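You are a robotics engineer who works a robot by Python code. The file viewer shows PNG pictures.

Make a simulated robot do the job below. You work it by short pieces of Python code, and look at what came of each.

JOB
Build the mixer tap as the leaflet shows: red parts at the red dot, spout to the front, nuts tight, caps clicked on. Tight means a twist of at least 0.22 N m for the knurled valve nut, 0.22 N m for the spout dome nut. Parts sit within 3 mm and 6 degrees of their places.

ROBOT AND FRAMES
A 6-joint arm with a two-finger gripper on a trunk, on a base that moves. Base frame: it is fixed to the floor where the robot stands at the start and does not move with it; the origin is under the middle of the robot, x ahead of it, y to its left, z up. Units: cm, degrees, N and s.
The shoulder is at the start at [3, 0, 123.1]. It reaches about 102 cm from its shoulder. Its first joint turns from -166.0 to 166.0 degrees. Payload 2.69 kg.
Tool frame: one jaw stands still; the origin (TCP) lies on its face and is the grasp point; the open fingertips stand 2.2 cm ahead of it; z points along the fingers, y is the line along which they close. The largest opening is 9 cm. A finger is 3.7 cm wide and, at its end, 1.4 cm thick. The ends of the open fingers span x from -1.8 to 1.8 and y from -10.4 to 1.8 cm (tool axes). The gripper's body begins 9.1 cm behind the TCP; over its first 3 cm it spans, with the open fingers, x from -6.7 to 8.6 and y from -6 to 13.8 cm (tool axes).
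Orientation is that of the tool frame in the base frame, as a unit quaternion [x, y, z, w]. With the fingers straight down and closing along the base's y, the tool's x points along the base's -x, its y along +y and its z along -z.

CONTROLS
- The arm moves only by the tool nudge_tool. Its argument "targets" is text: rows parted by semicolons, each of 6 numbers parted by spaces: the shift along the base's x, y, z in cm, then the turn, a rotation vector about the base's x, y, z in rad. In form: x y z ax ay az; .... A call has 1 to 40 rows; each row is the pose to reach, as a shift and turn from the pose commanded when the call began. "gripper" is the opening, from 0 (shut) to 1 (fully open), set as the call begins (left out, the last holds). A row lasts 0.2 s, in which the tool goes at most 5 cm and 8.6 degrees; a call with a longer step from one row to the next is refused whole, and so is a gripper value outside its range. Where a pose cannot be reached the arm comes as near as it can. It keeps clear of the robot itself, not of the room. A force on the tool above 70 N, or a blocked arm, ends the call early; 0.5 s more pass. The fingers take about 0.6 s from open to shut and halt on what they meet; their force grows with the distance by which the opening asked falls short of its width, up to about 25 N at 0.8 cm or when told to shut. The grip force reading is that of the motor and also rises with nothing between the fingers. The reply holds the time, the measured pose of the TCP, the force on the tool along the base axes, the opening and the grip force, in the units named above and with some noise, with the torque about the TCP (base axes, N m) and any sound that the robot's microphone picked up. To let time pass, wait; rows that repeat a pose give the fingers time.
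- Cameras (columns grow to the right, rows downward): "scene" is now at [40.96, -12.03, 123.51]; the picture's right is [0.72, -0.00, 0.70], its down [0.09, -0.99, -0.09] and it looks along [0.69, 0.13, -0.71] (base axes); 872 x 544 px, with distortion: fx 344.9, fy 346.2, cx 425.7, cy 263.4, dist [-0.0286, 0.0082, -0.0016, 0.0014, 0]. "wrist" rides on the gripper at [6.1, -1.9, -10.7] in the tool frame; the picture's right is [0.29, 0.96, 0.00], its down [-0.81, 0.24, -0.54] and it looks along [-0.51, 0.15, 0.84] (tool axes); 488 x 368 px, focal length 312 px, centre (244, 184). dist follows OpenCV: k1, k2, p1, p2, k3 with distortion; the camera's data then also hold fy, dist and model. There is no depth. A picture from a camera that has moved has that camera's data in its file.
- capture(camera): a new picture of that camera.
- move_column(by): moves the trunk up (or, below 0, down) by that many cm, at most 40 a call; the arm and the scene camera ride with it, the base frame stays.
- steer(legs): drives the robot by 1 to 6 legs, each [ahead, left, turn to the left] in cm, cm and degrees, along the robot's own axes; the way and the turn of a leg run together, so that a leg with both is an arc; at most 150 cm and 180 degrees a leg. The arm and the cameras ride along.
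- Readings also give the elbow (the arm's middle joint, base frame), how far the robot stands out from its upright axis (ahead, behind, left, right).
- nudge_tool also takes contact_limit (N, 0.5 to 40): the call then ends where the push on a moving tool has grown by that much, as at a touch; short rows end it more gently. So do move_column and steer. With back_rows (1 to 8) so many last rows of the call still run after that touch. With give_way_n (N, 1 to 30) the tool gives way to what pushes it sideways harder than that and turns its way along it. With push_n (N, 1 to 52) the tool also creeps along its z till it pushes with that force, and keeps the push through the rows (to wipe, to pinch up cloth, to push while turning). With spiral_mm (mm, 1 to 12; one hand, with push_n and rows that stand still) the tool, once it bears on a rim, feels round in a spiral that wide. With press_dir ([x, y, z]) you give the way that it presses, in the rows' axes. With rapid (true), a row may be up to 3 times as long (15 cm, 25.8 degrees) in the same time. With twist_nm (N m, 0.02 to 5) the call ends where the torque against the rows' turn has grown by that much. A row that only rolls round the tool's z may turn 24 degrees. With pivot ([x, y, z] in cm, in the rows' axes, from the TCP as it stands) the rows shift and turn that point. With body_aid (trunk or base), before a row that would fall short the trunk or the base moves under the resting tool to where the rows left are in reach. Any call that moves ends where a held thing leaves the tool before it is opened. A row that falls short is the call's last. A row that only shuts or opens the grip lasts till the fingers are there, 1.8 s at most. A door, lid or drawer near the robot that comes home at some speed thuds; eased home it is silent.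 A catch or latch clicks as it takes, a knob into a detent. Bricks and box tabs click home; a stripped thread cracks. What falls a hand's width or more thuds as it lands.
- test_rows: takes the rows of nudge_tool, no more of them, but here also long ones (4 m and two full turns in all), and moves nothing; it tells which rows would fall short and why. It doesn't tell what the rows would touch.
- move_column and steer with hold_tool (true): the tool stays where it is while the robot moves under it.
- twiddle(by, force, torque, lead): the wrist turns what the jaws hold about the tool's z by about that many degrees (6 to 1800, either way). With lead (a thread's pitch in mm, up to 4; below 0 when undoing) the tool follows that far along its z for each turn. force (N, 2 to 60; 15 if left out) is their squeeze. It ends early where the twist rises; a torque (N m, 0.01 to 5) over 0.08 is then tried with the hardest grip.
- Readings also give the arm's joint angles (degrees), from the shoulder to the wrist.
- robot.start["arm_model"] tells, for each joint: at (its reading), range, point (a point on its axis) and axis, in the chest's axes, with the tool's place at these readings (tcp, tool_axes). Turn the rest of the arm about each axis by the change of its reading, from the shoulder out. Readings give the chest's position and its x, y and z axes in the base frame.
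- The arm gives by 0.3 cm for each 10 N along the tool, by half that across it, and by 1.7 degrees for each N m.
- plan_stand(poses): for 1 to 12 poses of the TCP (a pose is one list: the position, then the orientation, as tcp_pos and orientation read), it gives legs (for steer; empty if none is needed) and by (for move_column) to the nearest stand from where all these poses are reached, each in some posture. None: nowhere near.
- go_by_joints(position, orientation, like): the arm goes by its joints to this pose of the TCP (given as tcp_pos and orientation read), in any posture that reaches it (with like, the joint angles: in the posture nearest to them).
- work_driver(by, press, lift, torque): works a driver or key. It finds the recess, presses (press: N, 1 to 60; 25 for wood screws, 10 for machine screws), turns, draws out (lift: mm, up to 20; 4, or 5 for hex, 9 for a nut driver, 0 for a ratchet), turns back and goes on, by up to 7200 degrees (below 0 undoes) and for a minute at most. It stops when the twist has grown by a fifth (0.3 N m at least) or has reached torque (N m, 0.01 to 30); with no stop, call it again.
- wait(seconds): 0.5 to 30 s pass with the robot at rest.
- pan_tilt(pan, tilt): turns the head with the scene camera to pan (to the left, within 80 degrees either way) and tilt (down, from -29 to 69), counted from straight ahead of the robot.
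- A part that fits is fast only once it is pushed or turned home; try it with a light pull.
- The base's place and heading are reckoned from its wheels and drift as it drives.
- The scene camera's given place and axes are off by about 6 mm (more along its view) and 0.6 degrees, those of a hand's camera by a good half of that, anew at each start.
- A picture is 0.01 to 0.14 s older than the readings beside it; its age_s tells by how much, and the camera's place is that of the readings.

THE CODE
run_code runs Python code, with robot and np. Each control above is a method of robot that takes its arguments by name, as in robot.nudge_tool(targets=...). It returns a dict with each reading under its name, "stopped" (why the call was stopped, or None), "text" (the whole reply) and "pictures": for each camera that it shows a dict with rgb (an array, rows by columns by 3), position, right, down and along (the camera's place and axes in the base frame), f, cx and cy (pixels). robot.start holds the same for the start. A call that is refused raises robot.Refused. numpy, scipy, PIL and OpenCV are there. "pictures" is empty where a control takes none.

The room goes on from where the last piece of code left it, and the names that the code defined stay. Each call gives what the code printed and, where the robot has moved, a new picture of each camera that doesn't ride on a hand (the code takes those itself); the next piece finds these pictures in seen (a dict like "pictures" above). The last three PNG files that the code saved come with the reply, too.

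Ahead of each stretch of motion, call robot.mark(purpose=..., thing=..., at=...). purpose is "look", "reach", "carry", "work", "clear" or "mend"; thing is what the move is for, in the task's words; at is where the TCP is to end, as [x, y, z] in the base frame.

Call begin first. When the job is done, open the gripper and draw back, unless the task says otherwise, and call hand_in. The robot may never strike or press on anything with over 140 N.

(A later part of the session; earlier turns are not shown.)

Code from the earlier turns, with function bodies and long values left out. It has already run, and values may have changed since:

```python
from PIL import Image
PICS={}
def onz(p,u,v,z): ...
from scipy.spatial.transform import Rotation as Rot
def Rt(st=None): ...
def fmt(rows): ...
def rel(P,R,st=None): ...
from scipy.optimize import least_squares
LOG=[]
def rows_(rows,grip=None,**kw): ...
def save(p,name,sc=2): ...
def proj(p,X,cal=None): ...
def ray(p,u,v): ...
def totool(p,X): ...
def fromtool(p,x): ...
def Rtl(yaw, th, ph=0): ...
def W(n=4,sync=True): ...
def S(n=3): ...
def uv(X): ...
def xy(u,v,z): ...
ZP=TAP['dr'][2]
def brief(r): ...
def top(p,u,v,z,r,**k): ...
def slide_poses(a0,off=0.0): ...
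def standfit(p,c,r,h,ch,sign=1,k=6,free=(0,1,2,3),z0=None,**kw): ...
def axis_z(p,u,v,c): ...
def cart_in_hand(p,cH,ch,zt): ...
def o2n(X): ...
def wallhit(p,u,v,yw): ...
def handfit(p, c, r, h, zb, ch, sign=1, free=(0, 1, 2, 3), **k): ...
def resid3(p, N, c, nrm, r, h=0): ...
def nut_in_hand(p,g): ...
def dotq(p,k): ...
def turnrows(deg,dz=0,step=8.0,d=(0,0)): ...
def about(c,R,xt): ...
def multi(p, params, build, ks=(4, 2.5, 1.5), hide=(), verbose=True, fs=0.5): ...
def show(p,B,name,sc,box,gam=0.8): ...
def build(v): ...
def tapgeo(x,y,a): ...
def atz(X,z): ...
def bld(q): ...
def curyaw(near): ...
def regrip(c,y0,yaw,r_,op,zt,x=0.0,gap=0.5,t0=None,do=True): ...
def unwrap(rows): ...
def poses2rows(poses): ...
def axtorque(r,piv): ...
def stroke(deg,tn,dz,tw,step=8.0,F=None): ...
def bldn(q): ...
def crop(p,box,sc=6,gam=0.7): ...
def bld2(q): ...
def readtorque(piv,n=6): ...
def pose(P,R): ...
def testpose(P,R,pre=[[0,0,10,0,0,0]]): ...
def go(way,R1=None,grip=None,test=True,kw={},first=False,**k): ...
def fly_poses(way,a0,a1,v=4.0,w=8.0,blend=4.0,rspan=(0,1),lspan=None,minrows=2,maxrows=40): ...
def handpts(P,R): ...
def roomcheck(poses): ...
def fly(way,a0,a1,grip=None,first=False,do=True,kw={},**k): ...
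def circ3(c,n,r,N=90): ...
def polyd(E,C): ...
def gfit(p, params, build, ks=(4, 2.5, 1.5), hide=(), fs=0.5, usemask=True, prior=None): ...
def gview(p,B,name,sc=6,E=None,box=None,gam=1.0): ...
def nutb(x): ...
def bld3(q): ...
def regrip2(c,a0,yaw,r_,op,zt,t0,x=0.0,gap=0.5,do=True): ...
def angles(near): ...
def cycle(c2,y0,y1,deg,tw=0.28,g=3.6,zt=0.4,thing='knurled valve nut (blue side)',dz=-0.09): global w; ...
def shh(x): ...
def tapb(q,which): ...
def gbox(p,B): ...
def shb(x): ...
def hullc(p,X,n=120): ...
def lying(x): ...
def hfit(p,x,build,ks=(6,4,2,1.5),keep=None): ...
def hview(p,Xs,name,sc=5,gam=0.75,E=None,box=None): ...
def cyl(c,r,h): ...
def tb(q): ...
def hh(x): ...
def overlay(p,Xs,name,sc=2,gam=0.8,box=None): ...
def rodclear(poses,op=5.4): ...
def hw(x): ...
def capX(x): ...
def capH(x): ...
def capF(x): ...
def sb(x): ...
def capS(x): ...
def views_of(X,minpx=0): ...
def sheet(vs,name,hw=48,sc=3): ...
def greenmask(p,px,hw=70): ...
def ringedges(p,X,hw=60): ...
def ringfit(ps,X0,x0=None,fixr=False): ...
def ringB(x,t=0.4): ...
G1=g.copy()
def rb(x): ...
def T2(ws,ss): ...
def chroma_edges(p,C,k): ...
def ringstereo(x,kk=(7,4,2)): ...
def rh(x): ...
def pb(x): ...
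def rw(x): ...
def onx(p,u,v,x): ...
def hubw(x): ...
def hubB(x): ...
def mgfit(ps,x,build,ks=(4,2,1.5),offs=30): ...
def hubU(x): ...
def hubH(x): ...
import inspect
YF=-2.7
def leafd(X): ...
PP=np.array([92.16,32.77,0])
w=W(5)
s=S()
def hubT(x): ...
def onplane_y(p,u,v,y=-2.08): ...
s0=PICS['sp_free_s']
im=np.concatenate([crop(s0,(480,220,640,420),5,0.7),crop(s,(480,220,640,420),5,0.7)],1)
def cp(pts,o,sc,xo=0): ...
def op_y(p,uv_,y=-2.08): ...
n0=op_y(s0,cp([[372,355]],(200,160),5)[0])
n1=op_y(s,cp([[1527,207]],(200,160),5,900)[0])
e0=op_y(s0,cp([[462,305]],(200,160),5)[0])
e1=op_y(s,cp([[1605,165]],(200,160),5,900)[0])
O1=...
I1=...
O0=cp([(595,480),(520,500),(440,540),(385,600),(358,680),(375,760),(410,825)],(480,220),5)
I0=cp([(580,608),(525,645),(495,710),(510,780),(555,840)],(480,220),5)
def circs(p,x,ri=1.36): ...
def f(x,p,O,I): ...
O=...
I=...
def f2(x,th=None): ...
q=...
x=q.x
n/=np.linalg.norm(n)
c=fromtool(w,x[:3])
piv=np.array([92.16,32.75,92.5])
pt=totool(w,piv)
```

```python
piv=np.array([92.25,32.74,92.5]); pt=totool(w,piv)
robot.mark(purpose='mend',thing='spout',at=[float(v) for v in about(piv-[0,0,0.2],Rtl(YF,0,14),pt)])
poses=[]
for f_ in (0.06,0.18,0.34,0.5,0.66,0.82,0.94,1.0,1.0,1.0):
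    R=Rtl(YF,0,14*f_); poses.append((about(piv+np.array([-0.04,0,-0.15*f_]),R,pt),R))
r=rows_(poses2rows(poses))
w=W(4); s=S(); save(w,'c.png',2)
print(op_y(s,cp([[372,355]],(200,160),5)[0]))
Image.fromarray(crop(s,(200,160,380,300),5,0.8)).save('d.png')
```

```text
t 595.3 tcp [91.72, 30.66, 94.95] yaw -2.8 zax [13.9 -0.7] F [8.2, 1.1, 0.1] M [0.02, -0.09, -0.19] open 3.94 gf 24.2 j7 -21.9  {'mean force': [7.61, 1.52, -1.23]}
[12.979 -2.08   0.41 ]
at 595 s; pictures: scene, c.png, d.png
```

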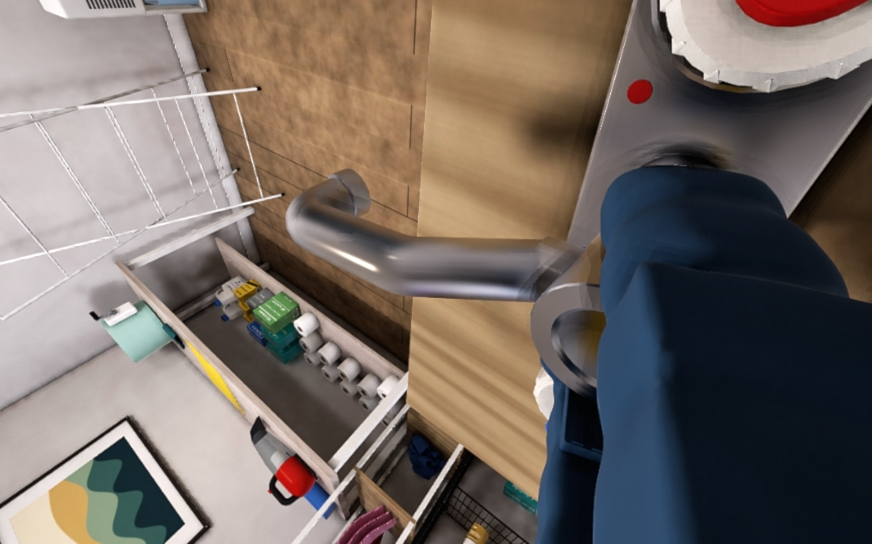

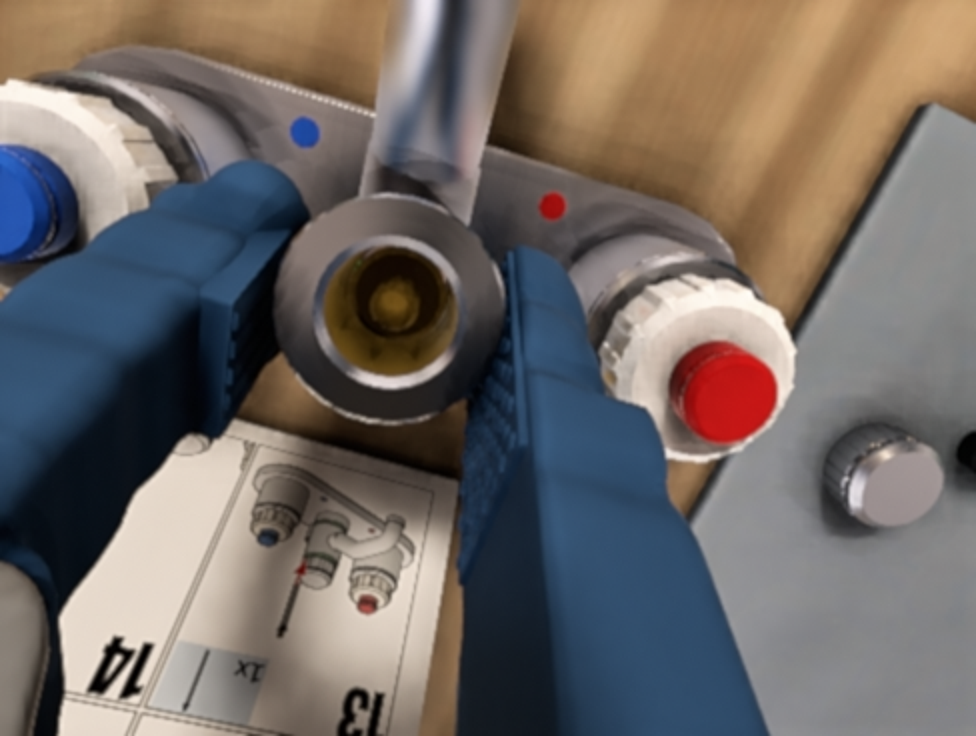

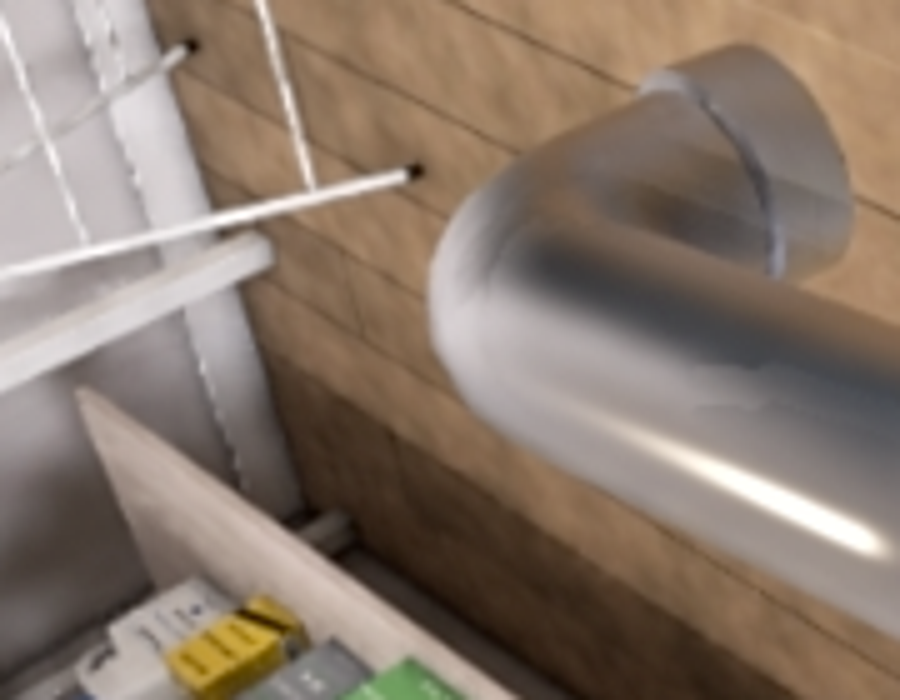

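```python
n2=op_y(s,cp([[703,188]],(200,160),5)[0]); print(n2)
def hubfit2(x0,th):
    def b(x):
        Rm=Rot.from_quat(w['quat']); n=Rm.apply([np.tan(np.radians(th)),0,-1]); n/=np.linalg.norm(n); c=fromtool(w,x[:3])
        return [(c-0.05*n,n,2.04,None),(c,n,1.356,None)]
    x=gfit(w,x0,b,ks=(3,2,1.5),usemask=False); return x,b(x)
x,B=hubfit2([1.0,-2.08,-0.9],18.0); gview(w,B+pb(PP[:2])[:2],'c.png',6,gfit.E,gam=0.7)
c=fromtool(w,x); print(c,B[0][1],c-4.06*B[0][1])
print(np.degrees(np.arctan2(n2[2]-x[2],n2[0]-x[0])-np.arctan2(n0[2]+1.01,n0[0]+0.09)))
print(onz(w,552/2-.25,206/2-.25,ZP),onz(w,304/2-.25,131/2-.25,ZP))
```

```text
[12.122 -2.08   3.702]
gfit [ 0.959 -2.067 -0.899] [75, 81] med 0.35
[92.548 32.663 96.187] [ 0.072 -0.004  0.997] [92.257 32.68  92.137]
17.12842730190059
[94.614 28.614 86.52 ] [94.998 36.537 86.52 ]
at 595 s; pictures: c.png
```

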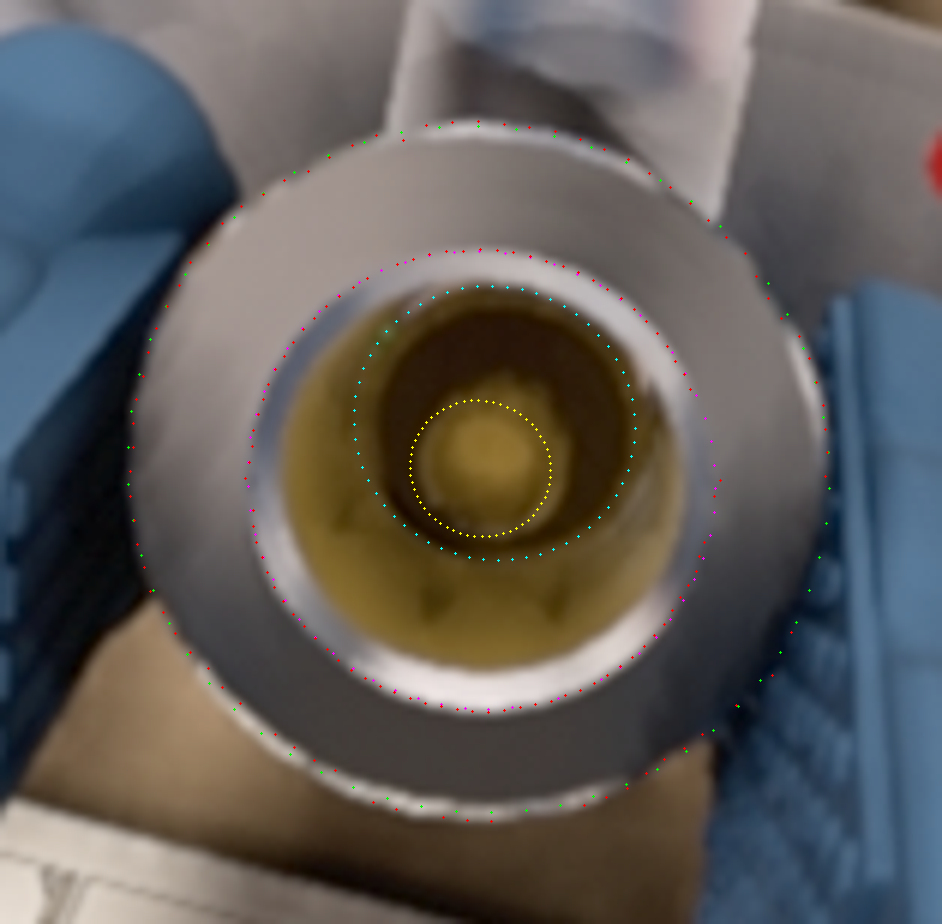

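```python
robot.mark(purpose='carry',thing='spout',at=[91.8,30.66,91.3])
r=rows_([[0.03,0,-0.12],[0.05,0.01,-0.28],[0.07,0.02,-0.46],[0.08,0.02,-0.66],[0.08,0.02,-0.88],[0.08,0.02,-1.1],[0.08,0.02,-1.3],[0.08,0.02,-1.3],[0.08,0.02,-1.3]],contact_limit=9)
w=W(4); s=S(); x,B=hubfit2(x,17.0); gview(w,B+pb(PP[:2])[:2],'c.png',6,gfit.E,gam=0.7); print(fromtool(w,x))
```

```text
t 596.8 tcp [91.79, 30.7, 94.41] yaw -2.7 zax [13.9 -0.5] F [2.5, 1.3, -2.4] M [-0.01, 0.05, -0.04] open 3.94 gf 24.6 j7 -21.8 STOP stopped in row 5: the force on the tool changed by as much as was aske 
gfit [ 0.954 -2.067 -0.897] [71, 83] med 0.37
[92.535 32.781 95.629]
at 597 s; pictures: scene, c.png
```

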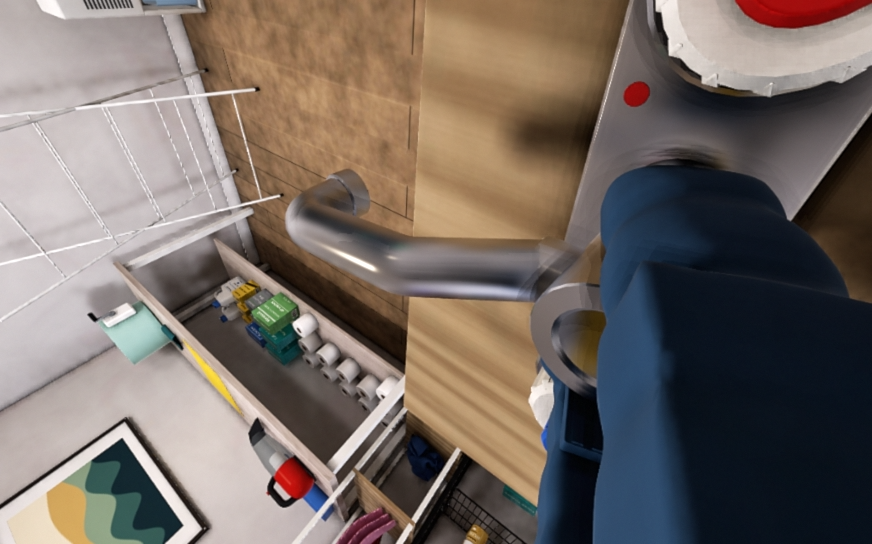

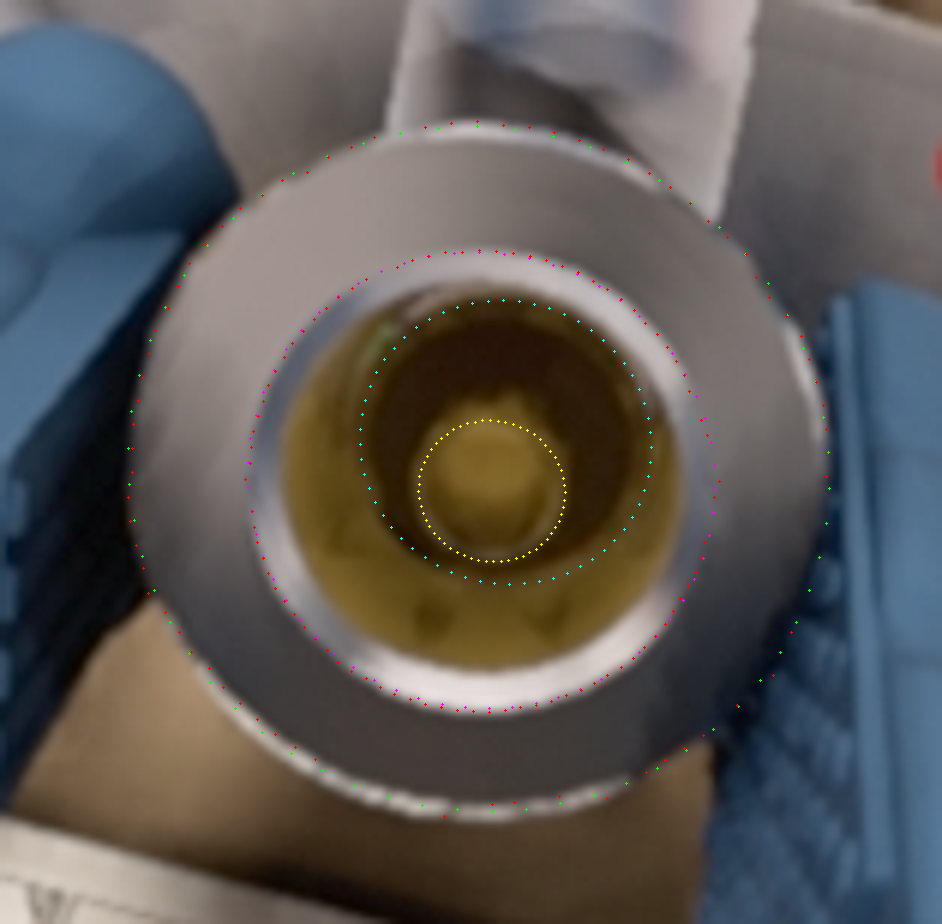

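```python
piv=np.array([92.25,32.74,92.3]); pt=totool(w,piv); poses=[]
for f_,dz in [(0.3,0.1),(0.6,0.22),(0.85,0.36),(1,0.5),(1,0.65),(1,0.8),(1,0.8),(1,0.8)]:
    R=Rtl(YF,0,14+2.2*f_); poses.append((about(piv+np.array([0.02,-0.03,-dz]),R,pt),R))
r=rows_(poses2rows(poses))
w=W(4); s=S(); x,B=hubfit2(x,17.0); gview(w,B+pb(PP[:2])[:2],'c.png',6,gfit.E,gam=0.7); print(fromtool(w,x))
```

```text
t 598.5 tcp [91.68, 30.72, 93.86] yaw -2.3 zax [15.9 -0.5] F [3.6, 1.2, 3.3] M [0.09, -0.02, -0.05] open 3.94 gf 24.6 j7 -21.0  {'mean force': [3.69, 0.5, 2.85]}
gfit [ 0.958 -2.065 -0.901] [71, 82] med 0.35
[92.467 32.705 95.066]
at 599 s; pictures: scene, c.png
```

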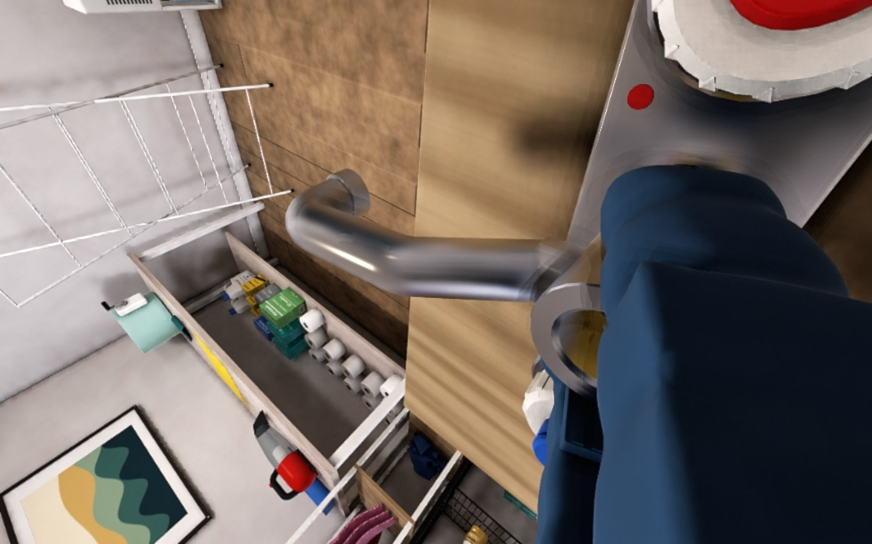

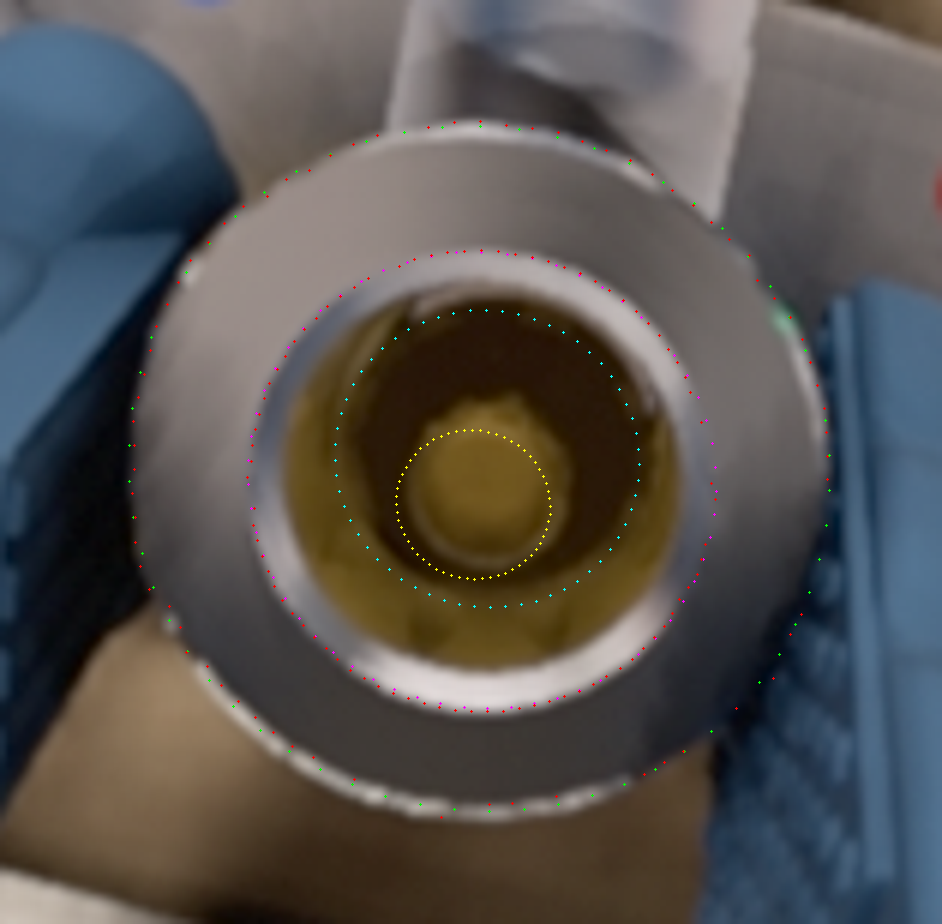

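```python
r=rows_([[0.02,0,-0.2],[0.03,0,-0.45],[0.04,0,-0.7],[0.04,0,-0.95],[0.04,0,-1.2],[0.04,0,-1.4],[0.04,0,-1.4],[0.04,0,-1.4]],contact_limit=10)
w=W(4); s=S(); x,B=hubfit2(x,17.0); save(w,'c.png',2); print(fromtool(w,x))
```

```text
t 599.8 tcp [91.69, 30.52, 93.58] yaw -2.4 zax [16.2 -0.6] F [2.4, -0.1, -1.6] M [-0.02, -0.04, -0.01] open 3.94 gf 24.6 j7 -20.5 STOP stopped in row 4: the force on the tool changed by as much as was aske 
gfit [ 0.961 -2.065 -0.914] [68, 83] med 0.37
[92.441 32.704 94.793]
at 600 s; pictures: scene, c.png
```

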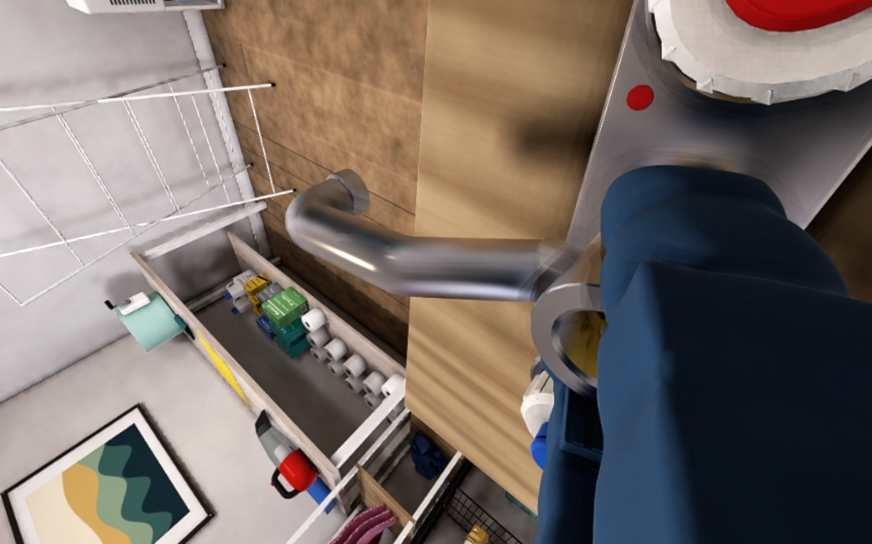

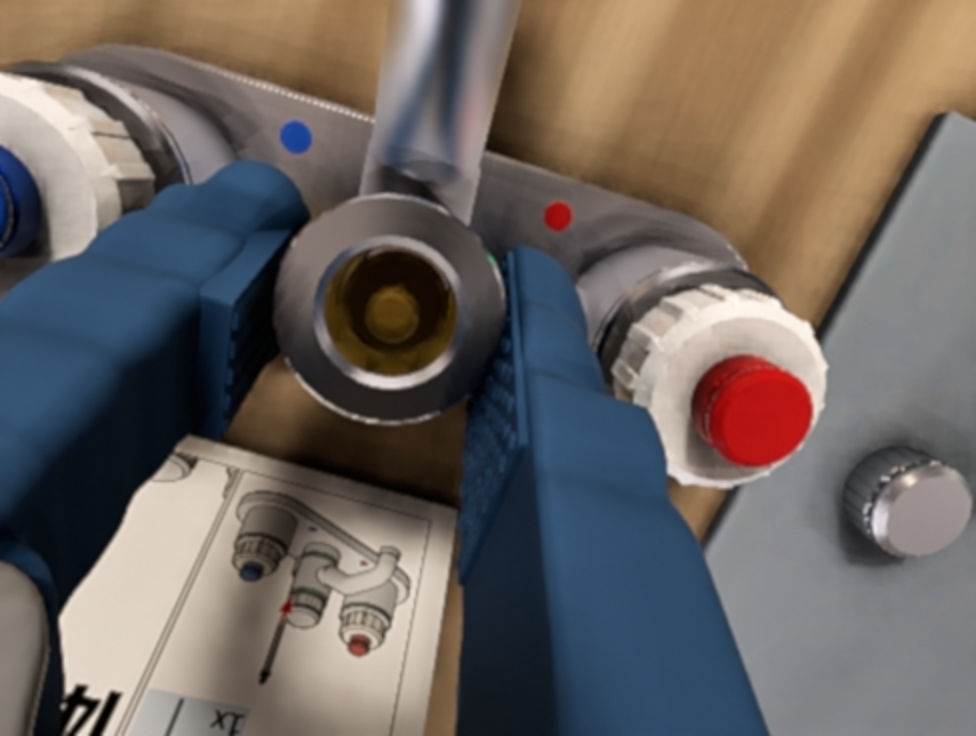

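```python
r=rows_([[0.0,0,-0.15],[0.0,0,-0.3],[0.0,0,-0.45],[0.0,0,-0.55],[0.0,0,-0.55],[0.0,0,-0.55]])
w=W(4); s=S(); x,B=hubfit2(x,17.0); print(fromtool(w,x))
F=np.array(r['mean force']); M=np.array(r['moment']); pv=np.array([92.25,32.74,91.8])-np.array(w['tcp']); print('M about post',M-np.cross(pv/100,F))
```

```text
t 601.1 tcp [91.59, 30.6, 93.54] yaw -2.9 zax [16.1 -0.3] F [5.5, -1.7, 9.9] M [0.21, -0.2, -0.09] open 3.94 gf 24.5 j7 -20.0  {'mean force': [4.26, -1.37, 10.76]}
gfit [ 0.957 -2.065 -0.912] [69, 84] med 0.36
[92.383 32.631 94.574]
M about post [ 0.003 -0.064  0.009]
at 601 s; pictures: scene
```

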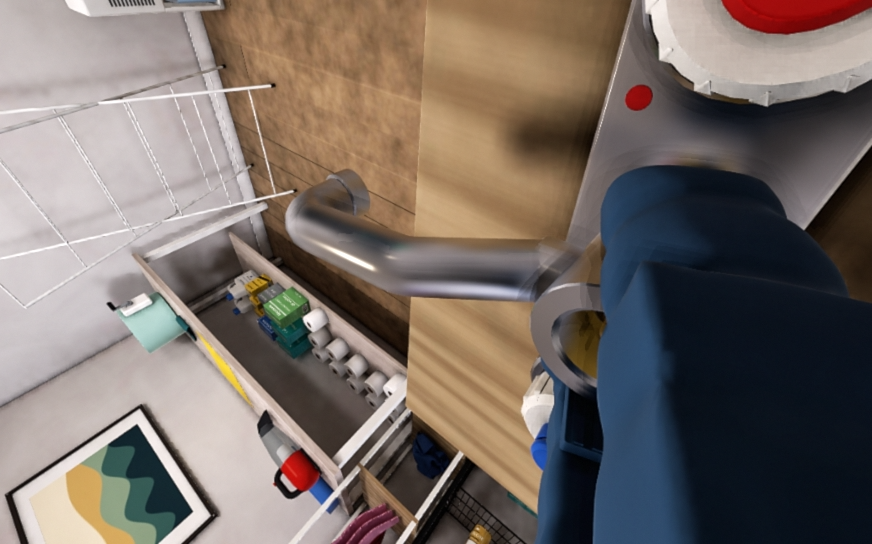

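```python
piv=np.array([92.25,32.74,93.0]); pt=totool(w,piv)
rv=(Rtl(YF,0,17.2)*Rtl(YF,0,16.2).inv()).as_rotvec()
rows=[[0.06,0,0.3,*(rv*0.5)],[0.12,0,0.4,*rv],[0.13,0,0.2,*rv],[0.13,0,0.0,*rv],[0.13,0,-0.15,*rv],[0.13,0,-0.3,*rv],[0.13,0,-0.3,*rv],[0.13,0,-0.3,*rv]]
r=rows_(rows,pivot=[float(v) for v in piv-np.array(w['tcp'])])
w=W(4); s=S(); x,B=hubfit2(x,17.0); print(fromtool(w,x))
F=np.array(r['mean force']); M=np.array(r['moment']); pv=np.array([92.25,32.74,91.8])-np.array(w['tcp']); print('M about post',M-np.cross(pv/100,F))
```

```text
t 602.8 tcp [91.63, 30.74, 93.07] yaw -2.6 zax [17.  -0.6] F [1.7, -1.7, 5.6] M [0.07, -0.08, -0.07] open 3.94 gf 24.5 j7 -20.1  {'mean force': [1.67, -2.05, 6.06]}
gfit [ 0.965 -2.063 -0.936] [66, 78] med 0.33
[92.311 32.877 94.345]
M about post [-0.017 -0.016 -0.025]
at 603 s; pictures: scene
```

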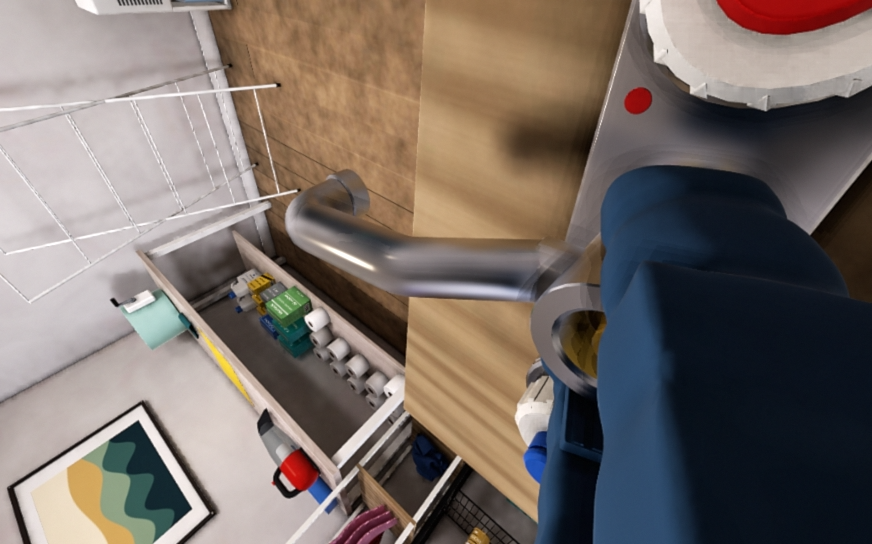

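```python
def pushdown(dz,dph=0,dx=0,dy=0,step=0.17):
    global w,s,x,r
    piv=np.array([92.25,32.74,91.8]); rv=(Rtl(YF,0,17+dph)*Rtl(YF,0,17).inv()).as_rotvec(); n=int(np.ceil(dz/step))
    rows=[[dx*min(1,(i+1)/2),dy*min(1,(i+1)/2),-dz*(i+1)/n,*(rv*min(1,(i+1)/3))] for i in range(n)]; rows+=[rows[-1]]*2
    r=rows_(rows,pivot=[float(v) for v in piv-np.array(w['tcp'])])
    w=W(4); s=S(); x,B=hubfit2(x,17.0); print(fromtool(w,x))
    F=np.array(r['mean force']); M=np.array(r['moment']); pv=piv-np.array(w['tcp']); print('M about post',M-np.cross(pv/100,F))
pushdown(0.7,1.0,0.03,-0.05)
```

```text
t 604.3 tcp [91.6, 30.64, 92.41] yaw -2.4 zax [17.5 -0.8] F [-1.9, -1.9, 4.8] M [0.11, -0.07, 0.02] open 3.94 gf 24.8 j7 -19.8  {'mean force': [-1.5, -0.94, 5.48]}
gfit [ 0.931 -2.065 -0.86 ] [73, 90] med 0.37
[92.249 32.657 93.478]
M about post [-0.001 -0.04  -0.005]
at 604 s; pictures: scene
```

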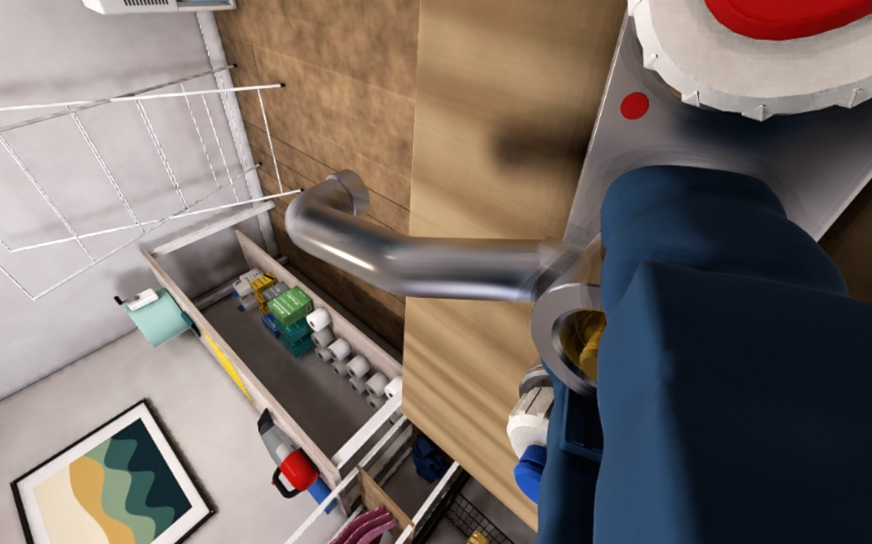

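```python
robot.mark(purpose='work',thing='spout',at=[91.6,30.64,91.3])
pushdown(1.1,0.0,-0.02,-0.02); save(w,'c.png',2)
```

```text
t 606.2 tcp [91.65, 30.53, 91.15] yaw -2.4 zax [17.5 -0.9] F [-3.7, -0.5, 3.2] M [0.1, 0.02, 0.05] open 3.94 gf 24.8 j7 -19.7  {'mean force': [-3.74, -0.58, 3.54]}
gfit [ 0.878 -2.072 -0.784] [81, 83] med 0.41
[92.237 32.777 92.218]
M about post [ 0.025  0.067 -0.021]
at 606 s; pictures: scene, c.png
```

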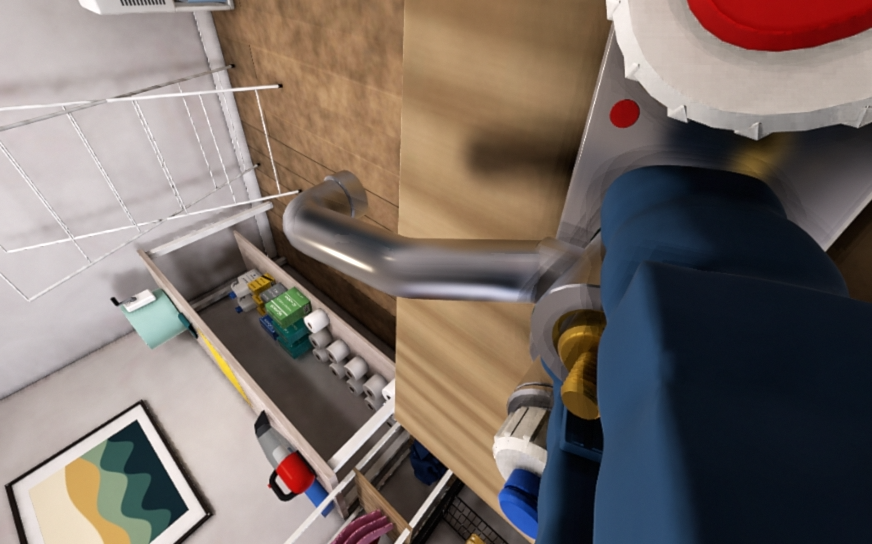

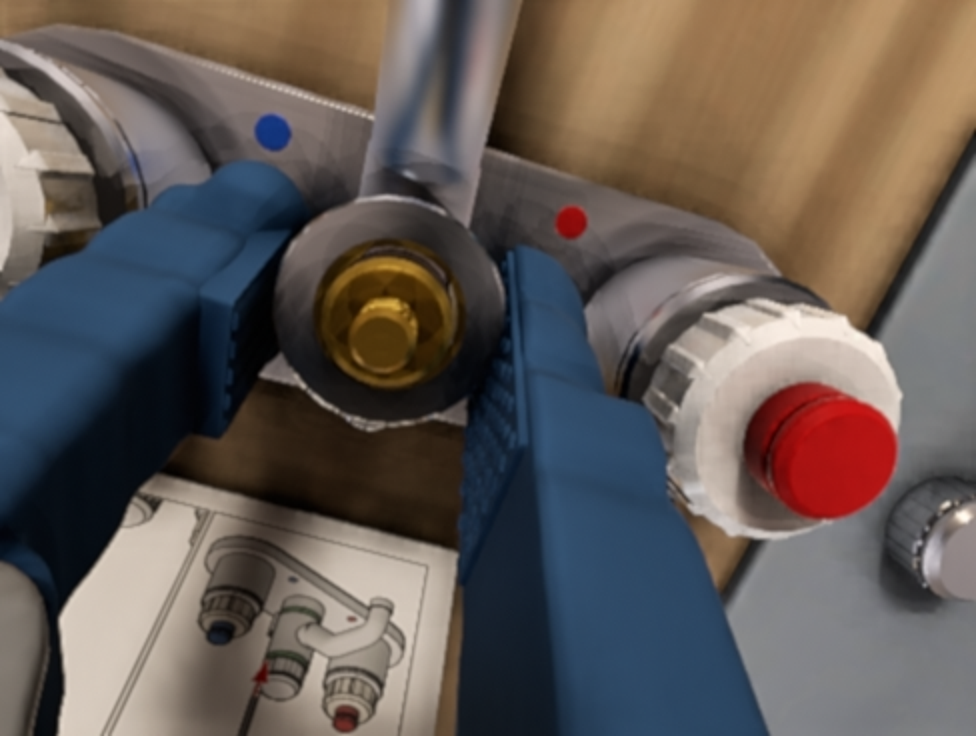

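```python
z0=w['tcp'][2]
pushdown(0.3,0.0,-0.04,0.0,step=0.1); print(z0,w['tcp'][2]); save(w,'c.png',2)
```

```text
t 607.3 tcp [91.66, 30.53, 91.1] yaw -2.4 zax [17.7 -0.8] F [-2.6, -0.8, 8.9] M [0.13, -0.07, 0.03] open 3.94 gf 24.3 j7 -19.3  {'mean force': [-2.57, -1.74, 8.99]}
gfit [ 0.883 -2.068 -0.799] [80, 81] med 0.4
[92.148 32.763 92.28 ]
M about post [-0.061  0.014 -0.008]
91.20566425274116 91.2480479134992
at 607 s; pictures: scene, c.png
```

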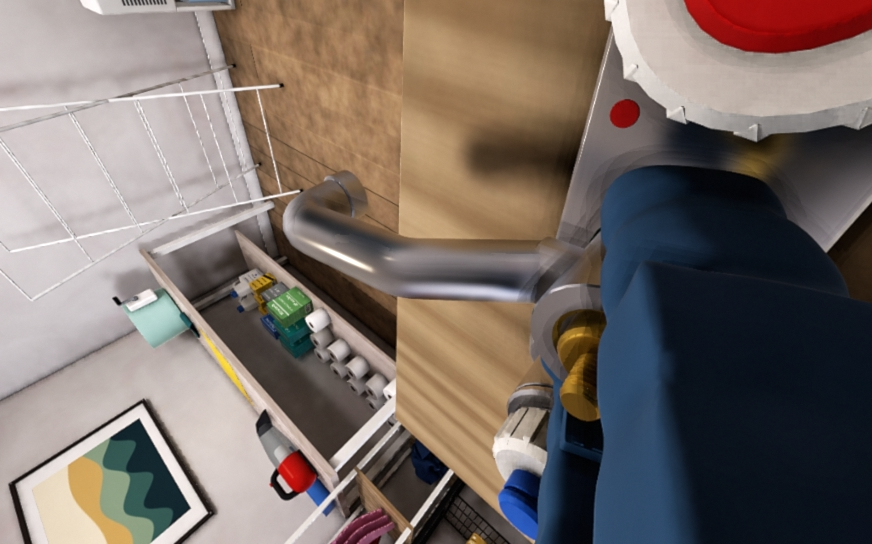

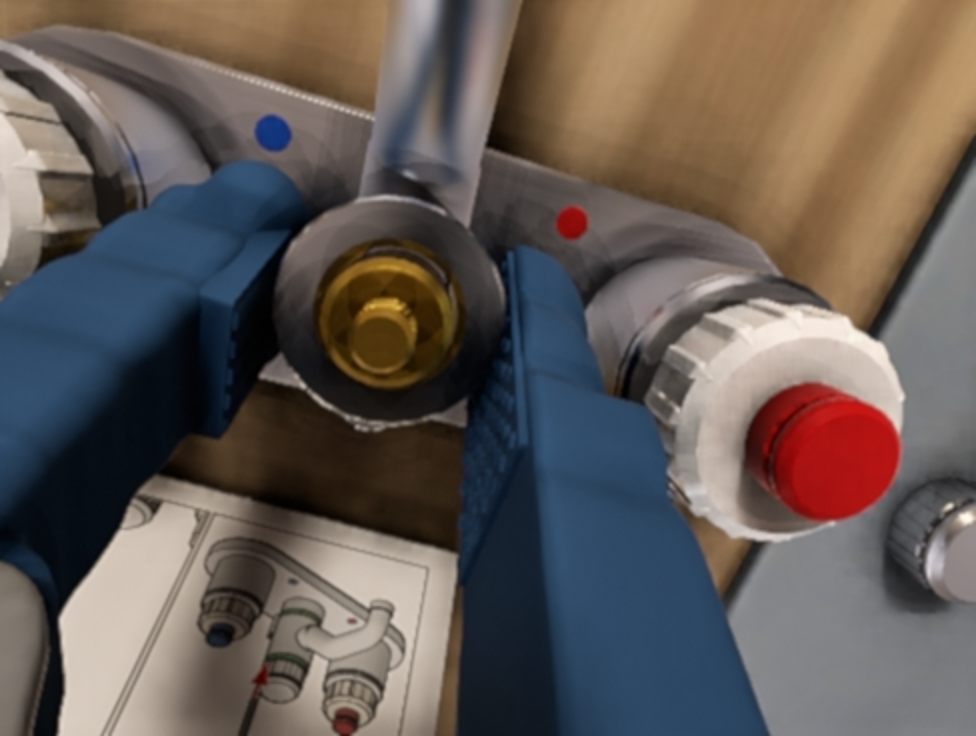

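```python
dr=onz(w,571/2-.25,223/2-.25,ZP); db=onz(w,272/2-.25,132/2-.25,ZP); print(dr,db,'front',np.degrees(np.arctan2(*(db-dr)[[1,0]]))-90)
for z in (93.0,94.0):
    t_=onz(w,463/2,1,z); c=fromtool(w,x); print(t_,np.degrees(np.arctan2(t_[1]-c[1],t_[0]-c[0])))
# tube centre line from the earlier scene picture
for px in [(545,291),(470,300),(395,311),(320,292),(245,268)]:
    q=op_y(s0,px); print(px,'r %.2f'%(q[0]-0.3),'centre height over hub top %.2f'%(-1.4-q[2]))
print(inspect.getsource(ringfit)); print([k for k in PICS if not k[1:].isdigit()])
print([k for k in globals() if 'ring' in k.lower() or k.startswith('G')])
```

```text
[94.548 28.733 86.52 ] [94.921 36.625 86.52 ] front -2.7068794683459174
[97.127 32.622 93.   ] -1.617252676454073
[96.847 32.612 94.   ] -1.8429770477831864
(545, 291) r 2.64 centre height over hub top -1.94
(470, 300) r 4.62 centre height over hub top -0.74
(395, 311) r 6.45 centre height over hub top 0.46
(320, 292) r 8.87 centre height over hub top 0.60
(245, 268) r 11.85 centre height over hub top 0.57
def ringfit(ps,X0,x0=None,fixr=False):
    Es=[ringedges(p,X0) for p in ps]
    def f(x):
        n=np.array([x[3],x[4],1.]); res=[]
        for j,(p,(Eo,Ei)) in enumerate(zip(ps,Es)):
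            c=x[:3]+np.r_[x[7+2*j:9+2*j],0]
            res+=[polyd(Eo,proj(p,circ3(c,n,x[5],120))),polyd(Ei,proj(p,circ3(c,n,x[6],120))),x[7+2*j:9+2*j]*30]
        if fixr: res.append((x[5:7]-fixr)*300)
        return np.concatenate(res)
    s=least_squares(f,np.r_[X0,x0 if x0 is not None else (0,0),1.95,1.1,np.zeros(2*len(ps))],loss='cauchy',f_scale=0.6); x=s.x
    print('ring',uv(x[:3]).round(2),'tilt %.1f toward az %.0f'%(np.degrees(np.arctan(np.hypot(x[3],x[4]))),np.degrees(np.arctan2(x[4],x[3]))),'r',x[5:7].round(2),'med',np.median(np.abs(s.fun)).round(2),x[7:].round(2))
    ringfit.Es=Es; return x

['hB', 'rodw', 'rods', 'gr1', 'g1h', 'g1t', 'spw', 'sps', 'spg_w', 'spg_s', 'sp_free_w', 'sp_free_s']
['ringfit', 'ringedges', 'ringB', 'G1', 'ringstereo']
at 607 s; pictures: none, as the robot has not moved
```

```python
print(G1,uv(G1[:3]), totool(PICS['gr1'],G1[:3]), PICS['gr1']['tcp'])
for l in LOG[-45:-14]:
    m=Rot.from_quat(l['orientation']).as_matrix(); print(l['clock'],uv(l['tcp_pos']).round(2),round(np.degrees(np.arctan2(m[1,0],m[0,0])),1),np.degrees(m[:2,2]).round(1),l['opening'],l['grasp_force'],l['ft_force'])
```

```text
[94.156  1.308 86.454] [93.203 13.424 86.454] [5.761 7.753 5.896] [85.105 -3.724 91.018]
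491.1 [88.88 48.46 97.21] 84.9 [0. 0.] 4.36 15.4 [0.1, -0.3, -0.5]
497.2 [88.63 52.3  93.21] 84.9 [-0.2  0. ] 4.36 14.7 [0.0, -0.1, -0.3]
500.3 [94.84 27.9  91.11] 85.1 [ 9.6 -1. ] 5.03 0.0 [-0.7, -0.6, 0.4]
503.6 [94.89 28.21 88.09] 85.2 [ 9.3 -1. ] 2.74 0.1 [0.7, 0.1, 1.3]
504.5 [94.74 28.25 87.83] 84.8 [ 9.3 -0.7] 2.01 14.2 [0.8, -0.5, -0.7]
505.5 [94.8  28.11 89.09] 84.8 [ 9.3 -0.7] 2.01 14.6 [0.0, 0.0, -0.5]
510.0 [87.43 49.61 96.95] 85.3 [ 9.4 -1.1] 2.01 14.4 [0.0, 0.3, 0.3]
514.0 [87.27 52.04 95.59] 85.2 [ 9.2 -1.1] 2.01 14.6 [-0.2, -0.2, 2.5]
517.1 [87.38 51.97 95.45] 85.2 [ 9.5 -1.2] 2.01 24.1 [0.8, 0.5, 3.5]
518.1 [87.38 51.97 95.45] 85.2 [ 9.5 -1.2] 2.01 24.9 [-1.7, 0.2, -5.1]
523.5 [84.74  7.19 91.01] 85.2 [ 9.1 -0.5] 2.89 0.2 [0.1, -0.2, 0.3]
526.8 [84.58  7.34 88.14] 85.1 [ 9.7 -0.6] 2.89 0.1 [-0.3, 0.1, 1.8]
527.7 [84.49  7.51 88.09] 85.2 [ 9.8 -0.4] 2.01 12.7 [-0.6, 0.6, 1.8]
533.1 [88.65 33.98 96.82] 85.1 [ 9.4 -1. ] 2.01 12.2 [0.4, -0.3, -0.9]
537.4 [88.79 36.58 95.79] 85.1 [ 9.4 -1. ] 2.01 11.9 [-0.4, -0.5, 2.5]
540.5 [88.72 36.66 95.5 ] 85.1 [ 9.1 -1.1] 1.99 24.2 [0.2, 0.2, 2.3]
541.6 [88.72 36.67 95.5 ] 85.1 [ 9.1 -1.1] 1.99 24.7 [-1.6, -0.2, -3.2]
545.2 [95.21 12.79 90.82] 68.0 [ 5.7 -2.3] 4.7 0.0 [-0.6, 0.2, 0.7]
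548.3 [95.16 12.8  88.22] 68.0 [ 6.1 -2.3] 4.7 0.0 [0.0, 0.3, -0.6]
550.0 [95.08 12.89 87.88] 67.9 [ 3.7 -1.4] 4.7 0.0 [-0.4, 0.4, 2.3]
552.1 [95.06 12.93 87.88] 68.0 [ 3.7 -1.5] 3.89 12.4 [-1.2, -0.1, 0.7]
553.4 [95.19 12.9  89.65] 67.9 [ 3.6 -1.7] 3.89 12.2 [-0.5, -0.8, 0.0]
558.9 [89.03 44.03 96.72] 86.7 [ 7.1 14.4] 3.89 12.6 [-0.1, 0.7, 0.0]
562.9 [89.13 43.81 92.49] 86.5 [ 7.1 14.3] 3.89 12.5 [-1.1, -0.3, 1.3]
565.2 [89.   44.03 90.95] 86.6 [ 6.9 14.4] 3.89 12.6 [1.0, -0.3, 1.3]
566.5 [89.29 43.95 91.76] 86.7 [ 7.1 14.4] 4.87 0.1 [-0.5, -0.3, -0.2]
573.9 [57.81 24.49 94.87] -101.6 [ 0.1 -0.2] 4.98 0.0 [-0.5, 0.5, -1.3]
576.3 [58.14 24.92 88.85] -98.2 [0.  0.3] 4.98 0.1 [-0.4, -0.4, 0.4]
577.2 [58.19 24.93 88.74] -98.2 [-0.1  0.2] 3.94 19.6 [-2.5, -0.8, -0.8]
579.0 [58.33 24.84 89.69] -98.4 [0.  0.3] 3.94 24.7 [0.3, 0.0, -2.9]
581.2 [58.2  24.85 93.9 ] -98.3 [-0.1  0.2] 3.94 24.7 [-0.1, 0.8, -2.8]
at 607 s; pictures: none, as the robot has not moved
```

```python
P=np.array(w['tcp']); robot.mark(purpose='clear',thing='spout',at=[float(P[0]),float(P[1]-0.25),98.4])
r=rows_([[0,0,0.25],[0,-0.22,0.4],[0,-0.25,0.9]],grip=4.7)
P=np.array(r['tcp_pos']); G2=xy(92.7,-4.5,86.45); R=Rtl(90,5,0); Pe=about(G2,R,[0.3,-2.3,4.4]); print(uv(Pe))
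robot.mark(purpose='reach',thing='second green ring',at=[float(v) for v in about(G2,R,[0,-2.25,1.4])])
r=fly([atz(P,99.5),atz(Pe*0.8+P*0.2,98.0),Pe],(-2.4,0,17.6),(90,5,0),v=4.0,blend=3.0,rspan=(0.13,0.85))
w=W(4); s=S(); save(w,'c.png',2); save(s,'d.png',1.5)
```

```text
t 608.9 tcp [91.66, 30.19, 91.63] yaw -2.4 zax [17.4 -0.9] F [0.2, -0.4, -0.7] M [-0.02, 0.0, -0.01] open 4.75 gf 0.1 j7 -19.4  
[94.631 -4.552 91.034]
21 rows; wall, leaflet (np.float64(3.1), np.float64(5.2)) 
t 614.2 tcp [93.24, -16.62, 90.98] yaw 90.1 zax [5.1 0.1] F [-0.7, -0.6, 0.9] M [-0.04, 0.02, -0.02] open 4.75 gf 0.1 j7 -71.7
at 614 s; pictures: scene, c.png, d.png
```

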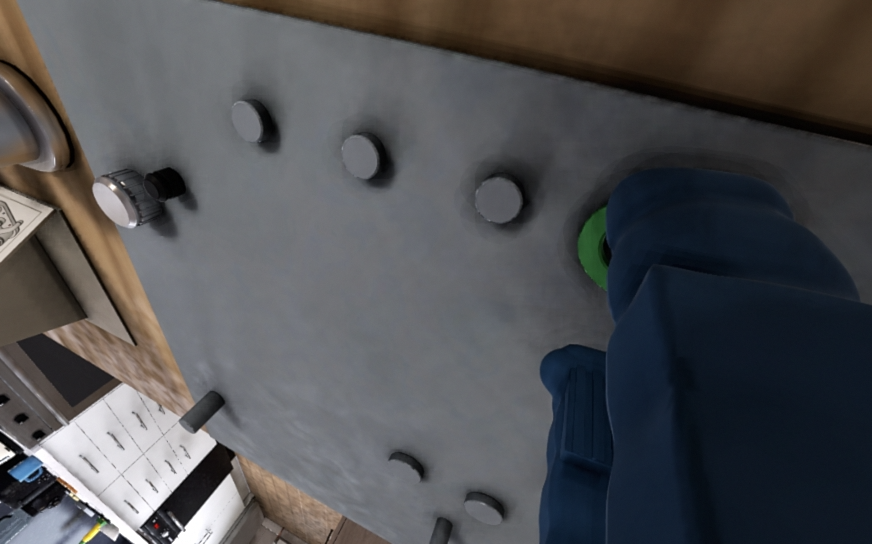

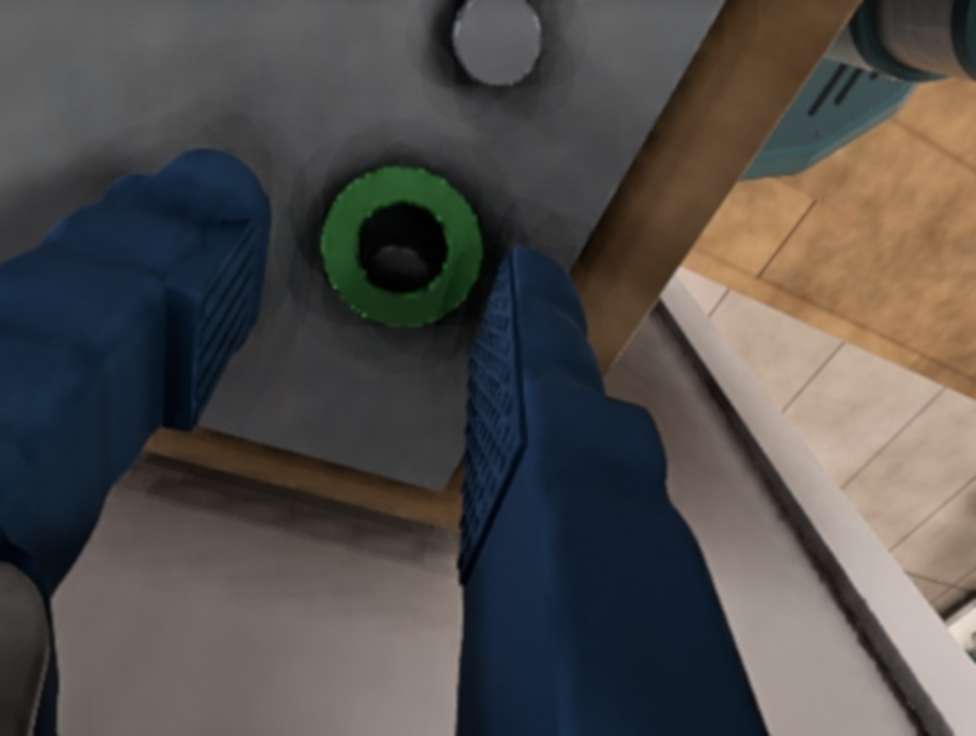

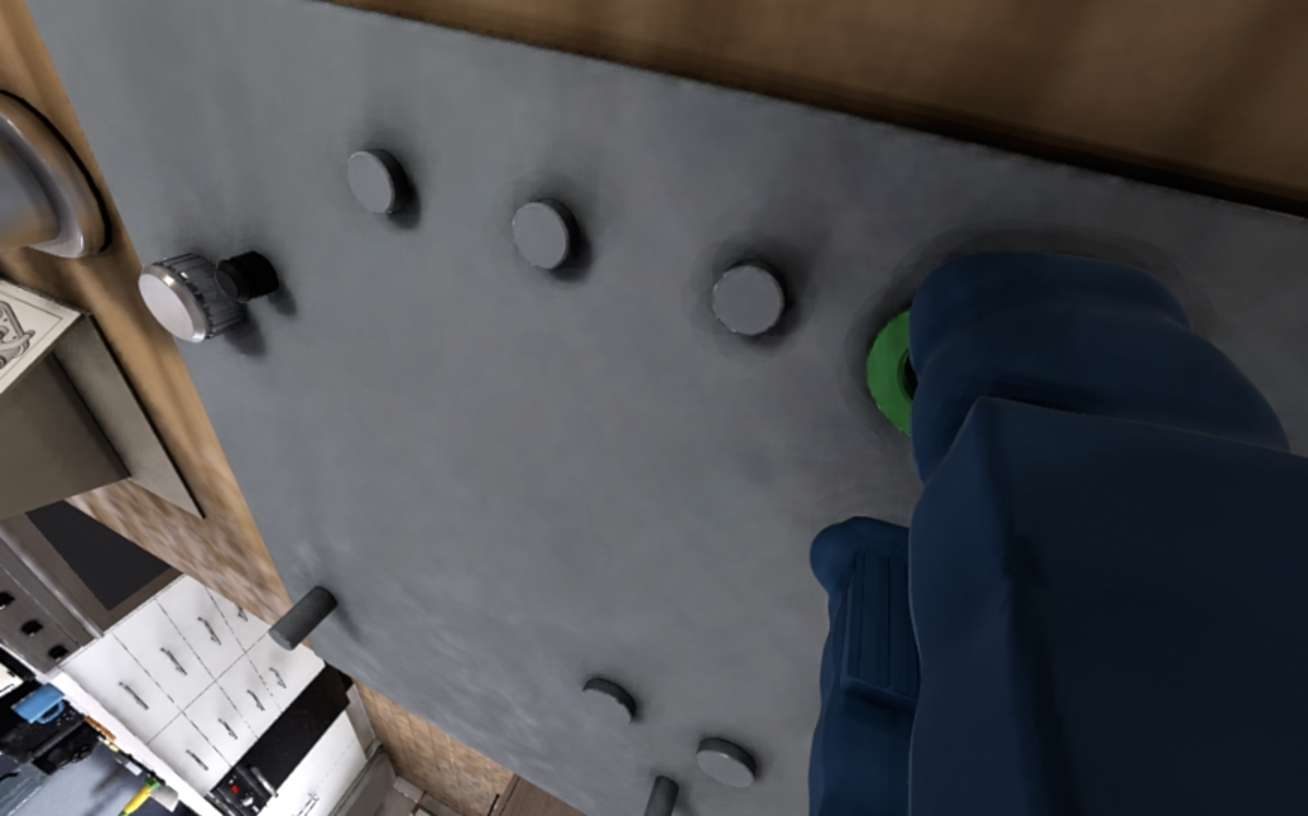

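```python
PICS['gr2']=w; PICS['gr2s']=s
X0=onz(w,402/2,246/2,86.45); print(uv(X0))
g=gfit(w,np.r_[X0,0,0.26],rb,ks=(3,2,1.5),prior=lambda x:np.array([(x[2]-86.48)*20,(np.hypot(x[3],x[4])-0.268)*30]))
print(uv(g[:3]),np.degrees(np.arctan(np.hypot(g[3],g[4]))),np.degrees(np.arctan2(g[4],g[3])),totool(w,g[:3]))
gview(w,rb(g),'c.png',7,gfit.E,gam=0.6); gview(s,rb(g),'d.png',5,gam=0.6)
```

```text
[92.525 -4.46  86.45 ]
gfit [ 91.139 -16.227  86.794  -0.173   0.543] [90, 83] med 0.43
[92.47  -4.354 86.794] 29.655064754813846 107.63747297322507 [ 0.161 -2.295  4.019]
at 614 s; pictures: c.png, d.png
```

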